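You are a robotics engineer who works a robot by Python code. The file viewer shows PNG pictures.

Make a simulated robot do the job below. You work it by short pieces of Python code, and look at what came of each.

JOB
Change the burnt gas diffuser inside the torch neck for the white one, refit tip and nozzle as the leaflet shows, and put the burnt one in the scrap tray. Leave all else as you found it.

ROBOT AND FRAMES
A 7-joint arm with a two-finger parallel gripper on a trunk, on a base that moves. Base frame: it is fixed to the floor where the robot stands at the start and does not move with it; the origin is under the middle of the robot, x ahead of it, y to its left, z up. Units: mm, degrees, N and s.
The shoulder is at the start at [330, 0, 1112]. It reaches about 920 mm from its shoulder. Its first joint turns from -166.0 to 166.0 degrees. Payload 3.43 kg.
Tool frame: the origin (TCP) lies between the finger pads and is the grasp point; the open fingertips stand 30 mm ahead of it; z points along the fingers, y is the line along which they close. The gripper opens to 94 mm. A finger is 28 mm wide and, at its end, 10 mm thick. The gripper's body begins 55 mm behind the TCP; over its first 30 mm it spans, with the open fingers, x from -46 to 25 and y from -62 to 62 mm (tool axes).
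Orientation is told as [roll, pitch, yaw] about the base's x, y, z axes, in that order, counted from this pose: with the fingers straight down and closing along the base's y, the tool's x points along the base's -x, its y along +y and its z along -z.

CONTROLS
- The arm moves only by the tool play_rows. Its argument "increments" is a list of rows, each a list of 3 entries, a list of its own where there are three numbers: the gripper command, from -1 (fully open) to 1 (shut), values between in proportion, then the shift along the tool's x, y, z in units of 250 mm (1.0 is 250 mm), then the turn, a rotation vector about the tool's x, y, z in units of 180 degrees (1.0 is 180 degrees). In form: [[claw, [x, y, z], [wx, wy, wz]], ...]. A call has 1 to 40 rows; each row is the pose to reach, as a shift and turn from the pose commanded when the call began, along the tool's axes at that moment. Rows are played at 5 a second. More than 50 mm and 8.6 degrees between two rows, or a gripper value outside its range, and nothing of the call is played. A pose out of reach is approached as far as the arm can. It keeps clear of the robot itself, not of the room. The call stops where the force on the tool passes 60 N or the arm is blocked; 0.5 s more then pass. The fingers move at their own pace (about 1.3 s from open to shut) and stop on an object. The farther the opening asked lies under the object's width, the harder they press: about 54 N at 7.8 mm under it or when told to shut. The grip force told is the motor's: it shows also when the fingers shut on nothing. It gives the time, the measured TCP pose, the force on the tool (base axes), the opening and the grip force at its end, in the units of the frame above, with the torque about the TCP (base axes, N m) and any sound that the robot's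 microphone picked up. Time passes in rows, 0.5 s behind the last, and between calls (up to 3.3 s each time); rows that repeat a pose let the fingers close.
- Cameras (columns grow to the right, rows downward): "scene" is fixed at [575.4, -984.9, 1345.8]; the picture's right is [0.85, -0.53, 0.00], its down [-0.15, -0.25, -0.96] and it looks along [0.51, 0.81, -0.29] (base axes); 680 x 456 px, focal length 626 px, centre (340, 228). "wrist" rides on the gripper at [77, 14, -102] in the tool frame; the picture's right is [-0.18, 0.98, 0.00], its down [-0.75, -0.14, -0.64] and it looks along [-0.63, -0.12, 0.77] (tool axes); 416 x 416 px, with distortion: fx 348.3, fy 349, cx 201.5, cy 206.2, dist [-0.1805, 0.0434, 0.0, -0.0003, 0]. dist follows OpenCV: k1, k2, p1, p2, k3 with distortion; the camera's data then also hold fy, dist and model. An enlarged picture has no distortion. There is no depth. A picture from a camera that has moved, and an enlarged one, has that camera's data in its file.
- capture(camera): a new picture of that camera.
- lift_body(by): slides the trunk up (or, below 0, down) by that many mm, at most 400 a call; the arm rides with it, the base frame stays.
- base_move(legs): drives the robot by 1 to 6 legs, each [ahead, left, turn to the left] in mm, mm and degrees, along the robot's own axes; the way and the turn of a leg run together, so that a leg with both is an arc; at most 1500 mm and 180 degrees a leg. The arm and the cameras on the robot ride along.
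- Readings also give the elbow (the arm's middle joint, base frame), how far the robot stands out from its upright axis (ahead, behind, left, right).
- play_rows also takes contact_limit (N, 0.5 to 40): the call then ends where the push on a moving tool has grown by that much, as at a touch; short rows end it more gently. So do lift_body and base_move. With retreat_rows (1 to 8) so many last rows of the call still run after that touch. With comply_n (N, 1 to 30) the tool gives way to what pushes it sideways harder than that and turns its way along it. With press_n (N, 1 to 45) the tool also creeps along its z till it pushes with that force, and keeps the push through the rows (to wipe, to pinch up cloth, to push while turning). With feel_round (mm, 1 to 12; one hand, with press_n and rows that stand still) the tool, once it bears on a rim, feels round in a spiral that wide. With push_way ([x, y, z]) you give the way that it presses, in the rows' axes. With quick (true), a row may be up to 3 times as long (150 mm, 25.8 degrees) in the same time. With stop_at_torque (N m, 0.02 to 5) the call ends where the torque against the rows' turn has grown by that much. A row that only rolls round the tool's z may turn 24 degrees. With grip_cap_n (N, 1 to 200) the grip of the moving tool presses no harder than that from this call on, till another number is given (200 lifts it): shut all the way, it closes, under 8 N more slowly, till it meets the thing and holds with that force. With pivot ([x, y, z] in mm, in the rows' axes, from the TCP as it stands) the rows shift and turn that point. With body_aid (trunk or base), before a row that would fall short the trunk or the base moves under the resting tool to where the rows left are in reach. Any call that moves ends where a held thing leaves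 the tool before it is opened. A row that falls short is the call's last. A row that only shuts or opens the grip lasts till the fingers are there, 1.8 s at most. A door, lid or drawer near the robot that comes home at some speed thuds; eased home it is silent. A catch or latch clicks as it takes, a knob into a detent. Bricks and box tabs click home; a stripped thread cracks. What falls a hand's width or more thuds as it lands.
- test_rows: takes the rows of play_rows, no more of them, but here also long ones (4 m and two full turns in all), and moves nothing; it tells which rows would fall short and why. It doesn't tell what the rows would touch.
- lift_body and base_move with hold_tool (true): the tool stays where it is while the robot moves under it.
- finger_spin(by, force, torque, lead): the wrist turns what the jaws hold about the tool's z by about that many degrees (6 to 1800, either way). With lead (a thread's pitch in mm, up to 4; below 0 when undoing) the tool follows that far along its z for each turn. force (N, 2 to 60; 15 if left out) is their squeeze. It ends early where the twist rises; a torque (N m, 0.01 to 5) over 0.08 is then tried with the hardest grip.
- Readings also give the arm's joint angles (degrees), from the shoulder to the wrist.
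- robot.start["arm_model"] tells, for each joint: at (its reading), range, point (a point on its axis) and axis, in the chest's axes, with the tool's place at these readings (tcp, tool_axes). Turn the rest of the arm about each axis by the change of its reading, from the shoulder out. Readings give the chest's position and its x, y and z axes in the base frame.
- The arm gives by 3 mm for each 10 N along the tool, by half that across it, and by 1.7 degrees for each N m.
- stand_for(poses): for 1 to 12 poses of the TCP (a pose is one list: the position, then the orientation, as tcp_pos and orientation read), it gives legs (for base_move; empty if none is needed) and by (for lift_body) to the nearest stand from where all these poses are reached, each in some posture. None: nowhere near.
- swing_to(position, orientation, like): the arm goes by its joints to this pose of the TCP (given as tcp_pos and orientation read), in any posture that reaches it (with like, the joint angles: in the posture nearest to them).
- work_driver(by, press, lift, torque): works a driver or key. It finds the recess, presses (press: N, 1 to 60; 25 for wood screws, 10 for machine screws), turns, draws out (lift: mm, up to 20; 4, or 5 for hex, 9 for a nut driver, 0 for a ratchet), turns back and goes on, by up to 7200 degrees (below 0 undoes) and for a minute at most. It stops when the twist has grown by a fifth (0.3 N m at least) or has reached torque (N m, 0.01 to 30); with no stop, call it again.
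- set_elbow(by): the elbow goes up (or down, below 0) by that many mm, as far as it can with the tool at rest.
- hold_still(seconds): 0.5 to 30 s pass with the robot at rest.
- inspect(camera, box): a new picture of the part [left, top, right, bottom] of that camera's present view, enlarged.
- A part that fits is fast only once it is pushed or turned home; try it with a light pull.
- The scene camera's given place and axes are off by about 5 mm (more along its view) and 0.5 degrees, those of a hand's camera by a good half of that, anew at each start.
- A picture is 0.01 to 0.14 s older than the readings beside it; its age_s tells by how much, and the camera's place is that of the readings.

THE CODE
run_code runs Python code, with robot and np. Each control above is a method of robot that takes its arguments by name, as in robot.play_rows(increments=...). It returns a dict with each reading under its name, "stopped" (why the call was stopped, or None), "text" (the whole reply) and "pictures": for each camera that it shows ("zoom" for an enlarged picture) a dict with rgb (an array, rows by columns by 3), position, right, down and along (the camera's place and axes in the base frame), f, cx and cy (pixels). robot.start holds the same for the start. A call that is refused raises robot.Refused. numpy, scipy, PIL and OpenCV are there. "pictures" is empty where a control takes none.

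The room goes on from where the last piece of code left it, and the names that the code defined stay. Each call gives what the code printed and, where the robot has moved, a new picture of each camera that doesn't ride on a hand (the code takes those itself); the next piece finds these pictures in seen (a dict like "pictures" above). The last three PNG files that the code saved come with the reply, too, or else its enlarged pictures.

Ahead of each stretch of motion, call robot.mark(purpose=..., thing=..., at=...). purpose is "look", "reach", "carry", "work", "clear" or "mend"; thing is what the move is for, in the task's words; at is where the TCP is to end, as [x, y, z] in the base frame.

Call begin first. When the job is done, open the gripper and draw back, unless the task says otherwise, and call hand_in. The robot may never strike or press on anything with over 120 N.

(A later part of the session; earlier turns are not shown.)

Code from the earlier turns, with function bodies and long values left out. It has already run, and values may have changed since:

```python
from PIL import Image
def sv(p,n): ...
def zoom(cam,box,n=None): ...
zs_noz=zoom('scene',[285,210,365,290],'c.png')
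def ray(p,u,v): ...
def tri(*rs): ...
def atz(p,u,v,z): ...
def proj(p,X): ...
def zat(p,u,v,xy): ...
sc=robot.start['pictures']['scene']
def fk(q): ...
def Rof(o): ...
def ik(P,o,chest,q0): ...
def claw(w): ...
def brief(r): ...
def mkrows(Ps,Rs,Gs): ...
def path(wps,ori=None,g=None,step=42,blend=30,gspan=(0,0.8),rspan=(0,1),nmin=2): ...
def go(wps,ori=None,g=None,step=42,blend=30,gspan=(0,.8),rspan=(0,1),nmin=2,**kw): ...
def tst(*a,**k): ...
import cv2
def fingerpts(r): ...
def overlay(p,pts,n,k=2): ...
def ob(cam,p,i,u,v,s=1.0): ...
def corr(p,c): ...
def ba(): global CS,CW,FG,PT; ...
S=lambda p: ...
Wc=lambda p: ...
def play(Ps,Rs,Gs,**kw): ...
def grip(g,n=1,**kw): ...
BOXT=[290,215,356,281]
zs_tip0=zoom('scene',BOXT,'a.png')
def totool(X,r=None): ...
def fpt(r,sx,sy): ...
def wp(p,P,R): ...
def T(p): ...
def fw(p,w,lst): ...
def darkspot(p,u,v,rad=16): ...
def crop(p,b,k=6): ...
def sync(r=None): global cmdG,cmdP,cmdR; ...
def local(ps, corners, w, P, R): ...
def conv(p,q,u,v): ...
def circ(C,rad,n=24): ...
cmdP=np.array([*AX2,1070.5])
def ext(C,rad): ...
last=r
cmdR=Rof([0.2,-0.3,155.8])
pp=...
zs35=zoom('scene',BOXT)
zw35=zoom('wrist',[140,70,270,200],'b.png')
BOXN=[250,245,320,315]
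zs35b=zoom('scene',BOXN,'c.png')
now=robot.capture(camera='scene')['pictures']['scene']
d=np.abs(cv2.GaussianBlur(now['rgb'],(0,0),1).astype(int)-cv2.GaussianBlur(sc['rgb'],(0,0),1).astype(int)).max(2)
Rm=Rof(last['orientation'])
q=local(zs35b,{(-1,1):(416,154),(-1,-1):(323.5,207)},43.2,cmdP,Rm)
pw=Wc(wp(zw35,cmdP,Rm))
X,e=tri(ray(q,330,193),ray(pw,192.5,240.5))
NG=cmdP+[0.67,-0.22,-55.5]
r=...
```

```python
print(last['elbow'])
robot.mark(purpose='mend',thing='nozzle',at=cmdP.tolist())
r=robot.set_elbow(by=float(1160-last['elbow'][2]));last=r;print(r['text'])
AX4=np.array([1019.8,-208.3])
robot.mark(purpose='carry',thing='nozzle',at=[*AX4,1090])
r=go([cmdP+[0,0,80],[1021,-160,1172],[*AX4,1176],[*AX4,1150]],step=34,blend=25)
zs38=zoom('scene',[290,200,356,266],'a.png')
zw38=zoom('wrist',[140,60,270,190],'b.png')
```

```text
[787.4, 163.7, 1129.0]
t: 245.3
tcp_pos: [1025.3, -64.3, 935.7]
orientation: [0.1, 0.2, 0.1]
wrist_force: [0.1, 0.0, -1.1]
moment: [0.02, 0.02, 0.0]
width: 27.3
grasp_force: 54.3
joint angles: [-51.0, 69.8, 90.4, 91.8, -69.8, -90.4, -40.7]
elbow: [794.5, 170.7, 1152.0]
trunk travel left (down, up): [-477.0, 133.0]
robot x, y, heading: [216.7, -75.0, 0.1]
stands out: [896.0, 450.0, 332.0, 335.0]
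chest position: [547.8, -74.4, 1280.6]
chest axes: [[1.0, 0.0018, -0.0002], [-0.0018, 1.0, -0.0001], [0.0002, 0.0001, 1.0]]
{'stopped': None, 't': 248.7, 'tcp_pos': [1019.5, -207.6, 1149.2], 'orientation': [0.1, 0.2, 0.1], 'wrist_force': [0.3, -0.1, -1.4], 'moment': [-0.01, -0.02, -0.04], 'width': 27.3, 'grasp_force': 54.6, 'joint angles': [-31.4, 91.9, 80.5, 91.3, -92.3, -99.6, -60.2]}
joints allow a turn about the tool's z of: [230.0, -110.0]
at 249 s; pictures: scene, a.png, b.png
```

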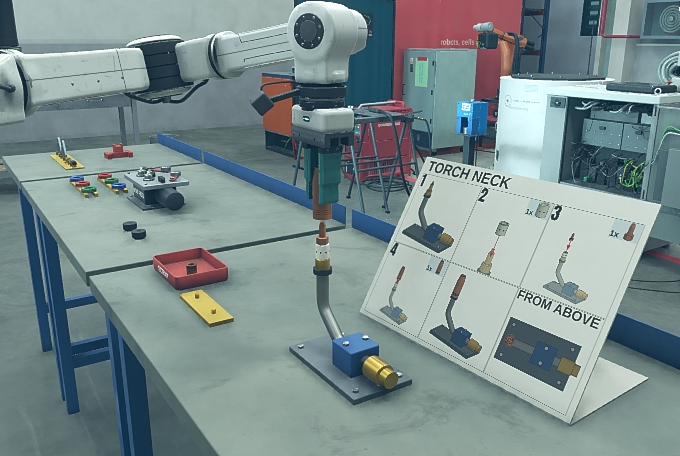

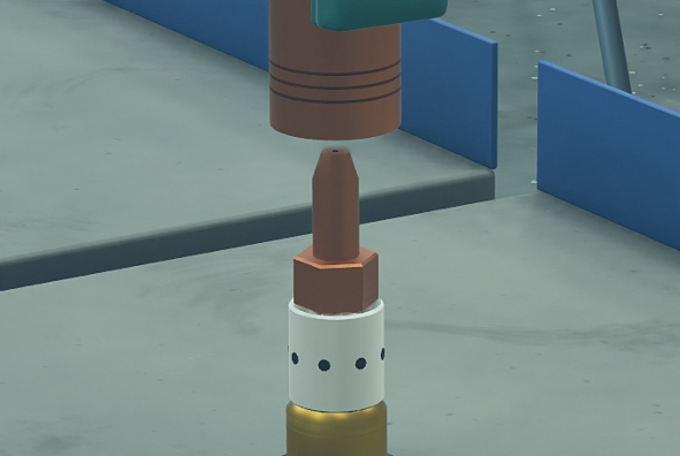

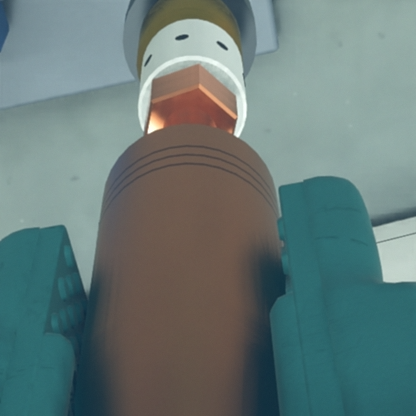

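```python
AX4=AX4+[0.15,0.3]
robot.mark(purpose='carry',thing='nozzle',at=[*AX4,1075])
r=go([[*AX4,1135],[*AX4,1071]],step=6,blend=3,contact_limit=6)
zs39=zoom('scene',[285,210,365,290],'a.png')
zw39=zoom('wrist',[110,70,310,270],'b.png')
```

```text
t: 253.1
tcp_pos: [1019.4, -209.1, 1078.5]
orientation: [0.1, 0.2, 0.1]
wrist_force: [-0.9, 0.1, -4.3]
moment: [-0.04, 0.01, 0.04]
width: 27.3
grasp_force: 53.7
joint angles: [-32.1, 86.6, 86.1, 92.6, -87.0, -94.2, -60.2]
elbow: [879.6, 91.2, 1260.9]
joints allow a turn about the tool's z of: [230.0, -110.0]
trunk travel left (down, up): [-477.0, 133.0]
robot x, y, heading: [216.7, -75.0, 0.1]
stands out: [907.0, 450.0, 332.0, 335.0]
chest position: [547.2, -75.3, 1281.6]
chest axes: [[1.0, 0.0017, -0.0004], [-0.0017, 1.0, 0.0], [0.0004, 0.0, 1.0]]
stopped in row 19: the force on the tool changed by as much as was asked; the commanded pose now lies on the row's line, as far along as the tool got
at 253 s; pictures: scene, a.png, b.png
```

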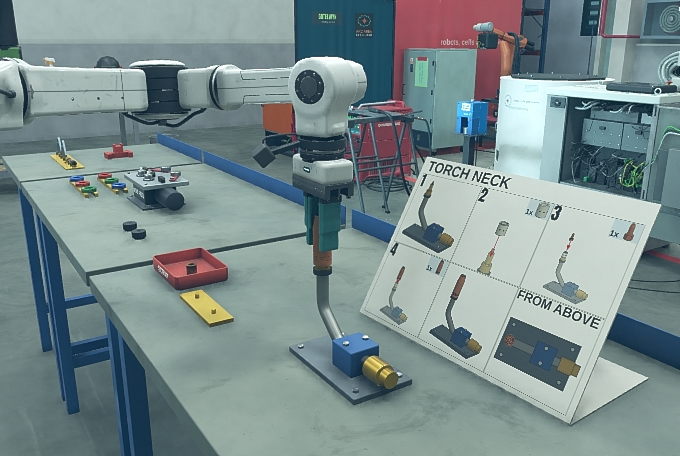

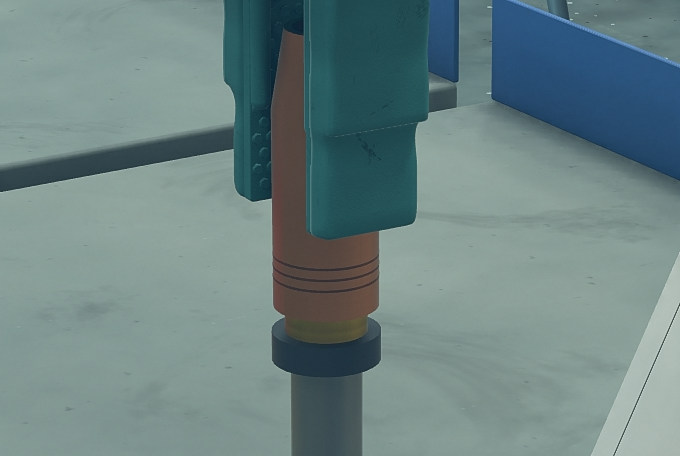

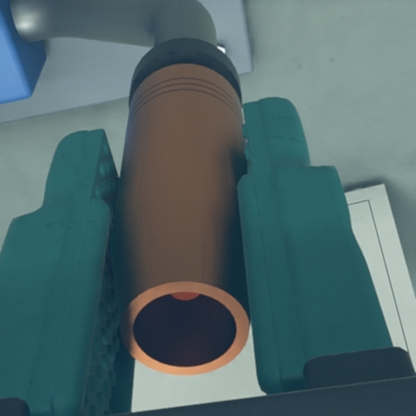

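```python
robot.mark(purpose='work',thing='nozzle',at=[*AX4,1071])
P2=cmdP.copy()
Ps=[P2-[0,0,d] for d in np.arange(1.25,20.1,1.25)]
r=play(Ps,[cmdR]*len(Ps),[1.0]*len(Ps),contact_limit=36,full=True)
zs40=zoom('scene',[285,210,365,290])
Image.fromarray(np.hstack([crop(zs_noz,[255,230,400,390],4),crop(zs40,[255,230,400,390],4)])).save('a.png')
zw40=zoom('wrist',[110,70,310,270],'b.png')
```

```text
t: 256.5
tcp_pos: [1020.2, -207.9, 1070.8]
orientation: [0.0, 0.2, 0.1]
wrist_force: [0.3, -2.3, 24.4]
moment: [0.11, 0.1, 0.04]
width: 27.3
grasp_force: 53.9
joint angles: [-32.1, 85.7, 86.4, 92.4, -86.0, -93.8, -60.0]
elbow: [878.4, 91.0, 1255.5]
joints allow a turn about the tool's z of: [230.0, -110.0]
trunk travel left (down, up): [-477.0, 133.0]
robot x, y, heading: [216.7, -75.0, 0.1]
stands out: [907.0, 451.0, 332.0, 335.0]
chest position: [546.2, -76.1, 1282.0]
chest axes: [[1.0, 0.0017, 0.0004], [-0.0017, 1.0, -0.0001], [-0.0004, 0.0001, 1.0]]
heard: snap
at 257 s; pictures: scene, a.png, b.png
```

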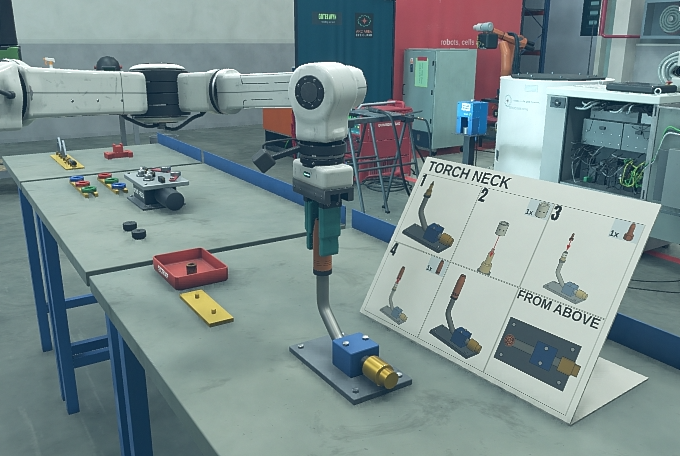

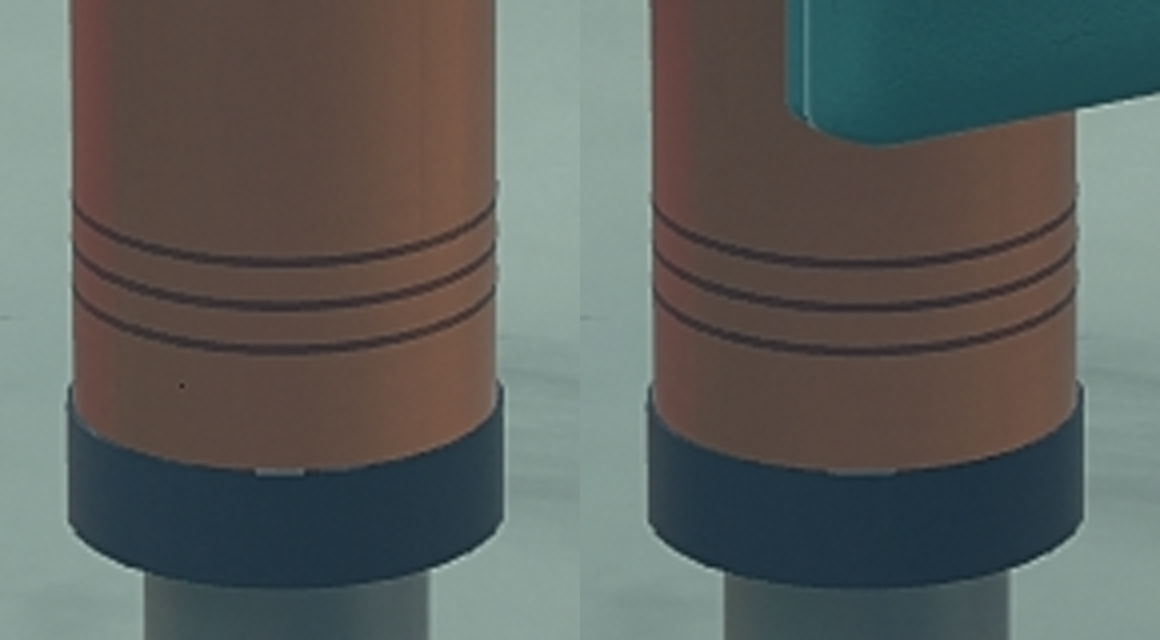

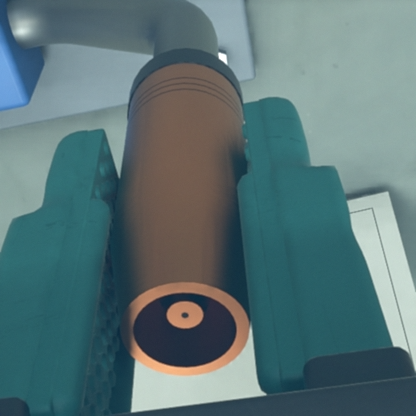

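```python
robot.mark(purpose='work',thing='nozzle',at=[*AX4,1072])
r=go([cmdP+[0,0,9]],step=4)
fz=r['wrist_force'][2]
if fz>-4.5:
    r=go([cmdP+[0,0,min(4,(fz+6)*0.33)]],step=2)
zs41=zoom('scene',[285,210,365,290])
Image.fromarray(np.hstack([crop(zs_noz,[255,230,400,390],4),crop(zs41,[255,230,400,390],4)])).save('a.png')
```

```text
{'stopped': None, 't': 257.5, 'tcp_pos': [1020.2, -208.0, 1070.7], 'orientation': [0.0, 0.1, 0.1], 'wrist_force': [2.5, -2.0, 4.8], 'moment': [-0.06, -0.03, 0.0], 'width': 27.3, 'grasp_force': 53.3, 'joint angles': [-32.1, 85.7, 86.2, 92.6, -86.0, -94.0, -60.1]}
joints allow a turn about the tool's z of: [230.0, -110.0]
{'stopped': None, 't': 258.2, 'tcp_pos': [1020.2, -207.9, 1070.7], 'orientation': [-0.1, 0.1, 0.0], 'wrist_force': [0.8, -3.8, -5.5], 'moment': [-0.08, -0.02, -0.02], 'width': 27.3, 'grasp_force': 53.9, 'joint angles': [-32.2, 85.6, 86.2, 92.7, -86.0, -94.0, -60.1]}
joints allow a turn about the tool's z of: [230.0, -110.0]
at 258 s; pictures: scene, a.png
```

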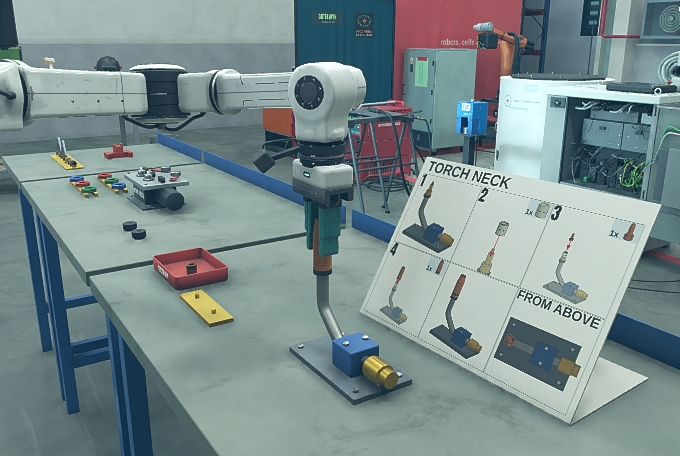

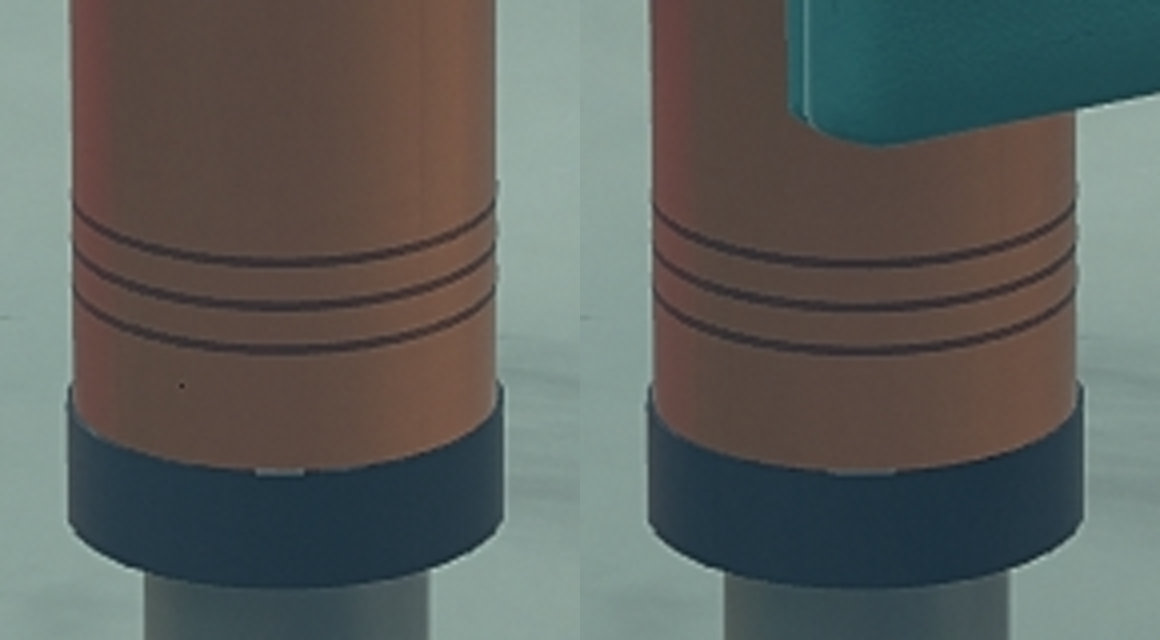

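```python
robot.mark(purpose='clear',thing='nozzle',at=[cmdP[0],cmdP[1],1185])
r=grip(claw(50))
r=go([[cmdP[0],cmdP[1],1185]],g=-1.0,step=30)
zs42=zoom('scene',[285,210,365,290])
Image.fromarray(np.hstack([crop(zs_noz,[235,20,420,400],2),crop(zs42,[235,20,420,400],2)])).save('a.png')
zoom('scene',[140,235,250,335],'b.png')
zoom('wrist',[120,10,280,170],'c.png')
```

```text
{'stopped': None, 't': 259.9, 'tcp_pos': [1020.7, -207.8, 1070.5], 'orientation': [-0.1, 0.2, 0.0], 'wrist_force': [-0.2, 0.0, -0.1], 'moment': [0.02, 0.01, 0.0], 'width': 50.6, 'grasp_force': 0.1, 'joint angles': [-32.1, 85.5, 86.2, 92.5, -85.9, -94.0, -60.0]}
mean force: [-0.53, 0.01, -0.45]
joints allow a turn about the tool's z of: [230.0, -110.0]
{'stopped': None, 't': 261.4, 'tcp_pos': [1020.3, -209.0, 1186.5], 'orientation': [-0.2, 0.1, 0.0], 'wrist_force': [-0.3, 0.3, 0.9], 'moment': [-0.02, 0.01, 0.01], 'width': 93.7, 'grasp_force': 0.0, 'joint angles': [-31.5, 97.3, 81.0, 90.0, -97.6, -98.8, -59.6]}
joints allow a turn about the tool's z of: [230.0, -110.0]
at 261 s; pictures: scene, a.png, b.png, c.png
```

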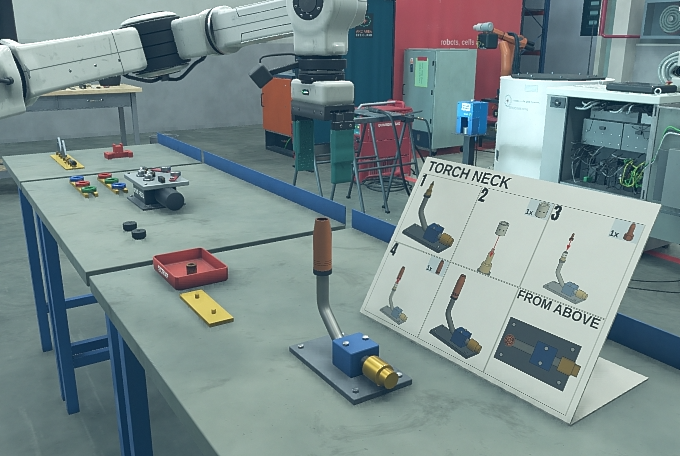

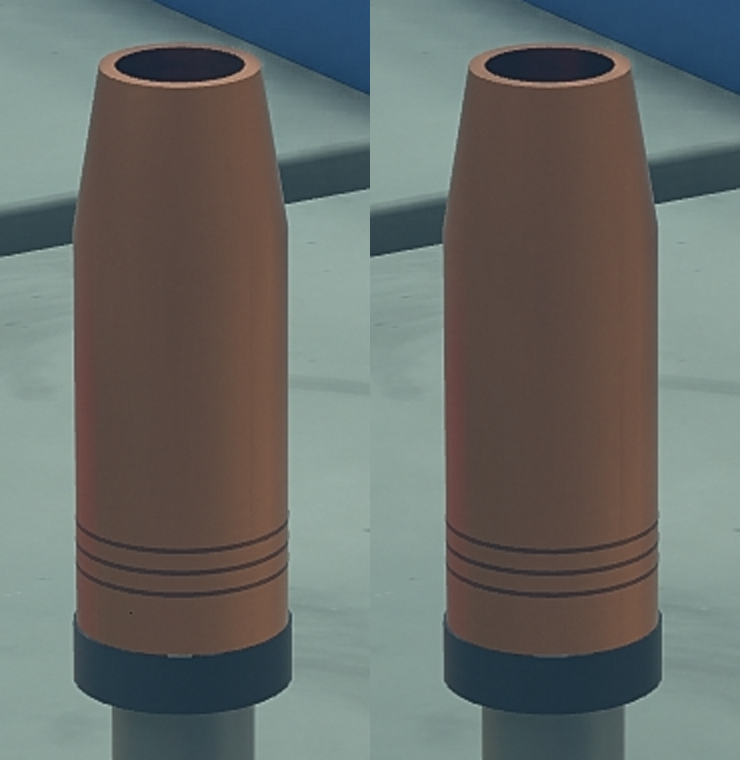

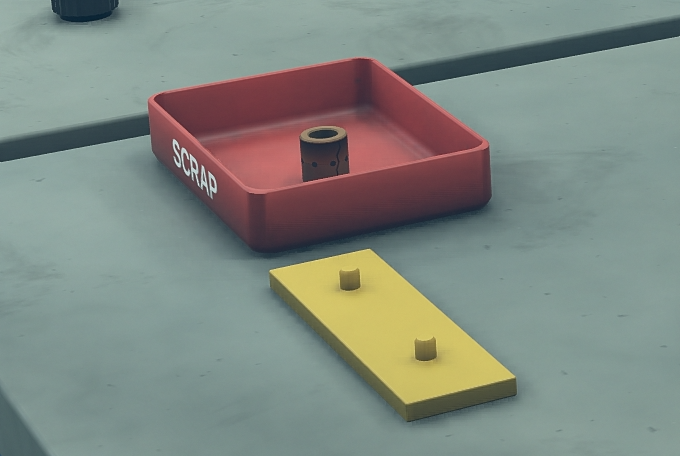

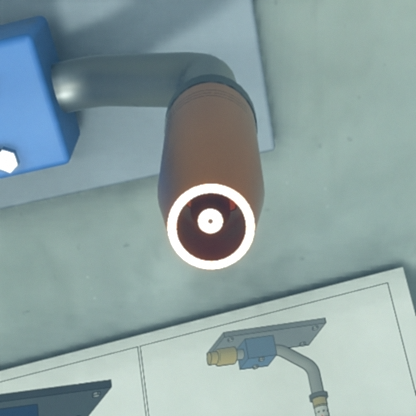

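Request:
hand_in()

```text
Handed in.
```

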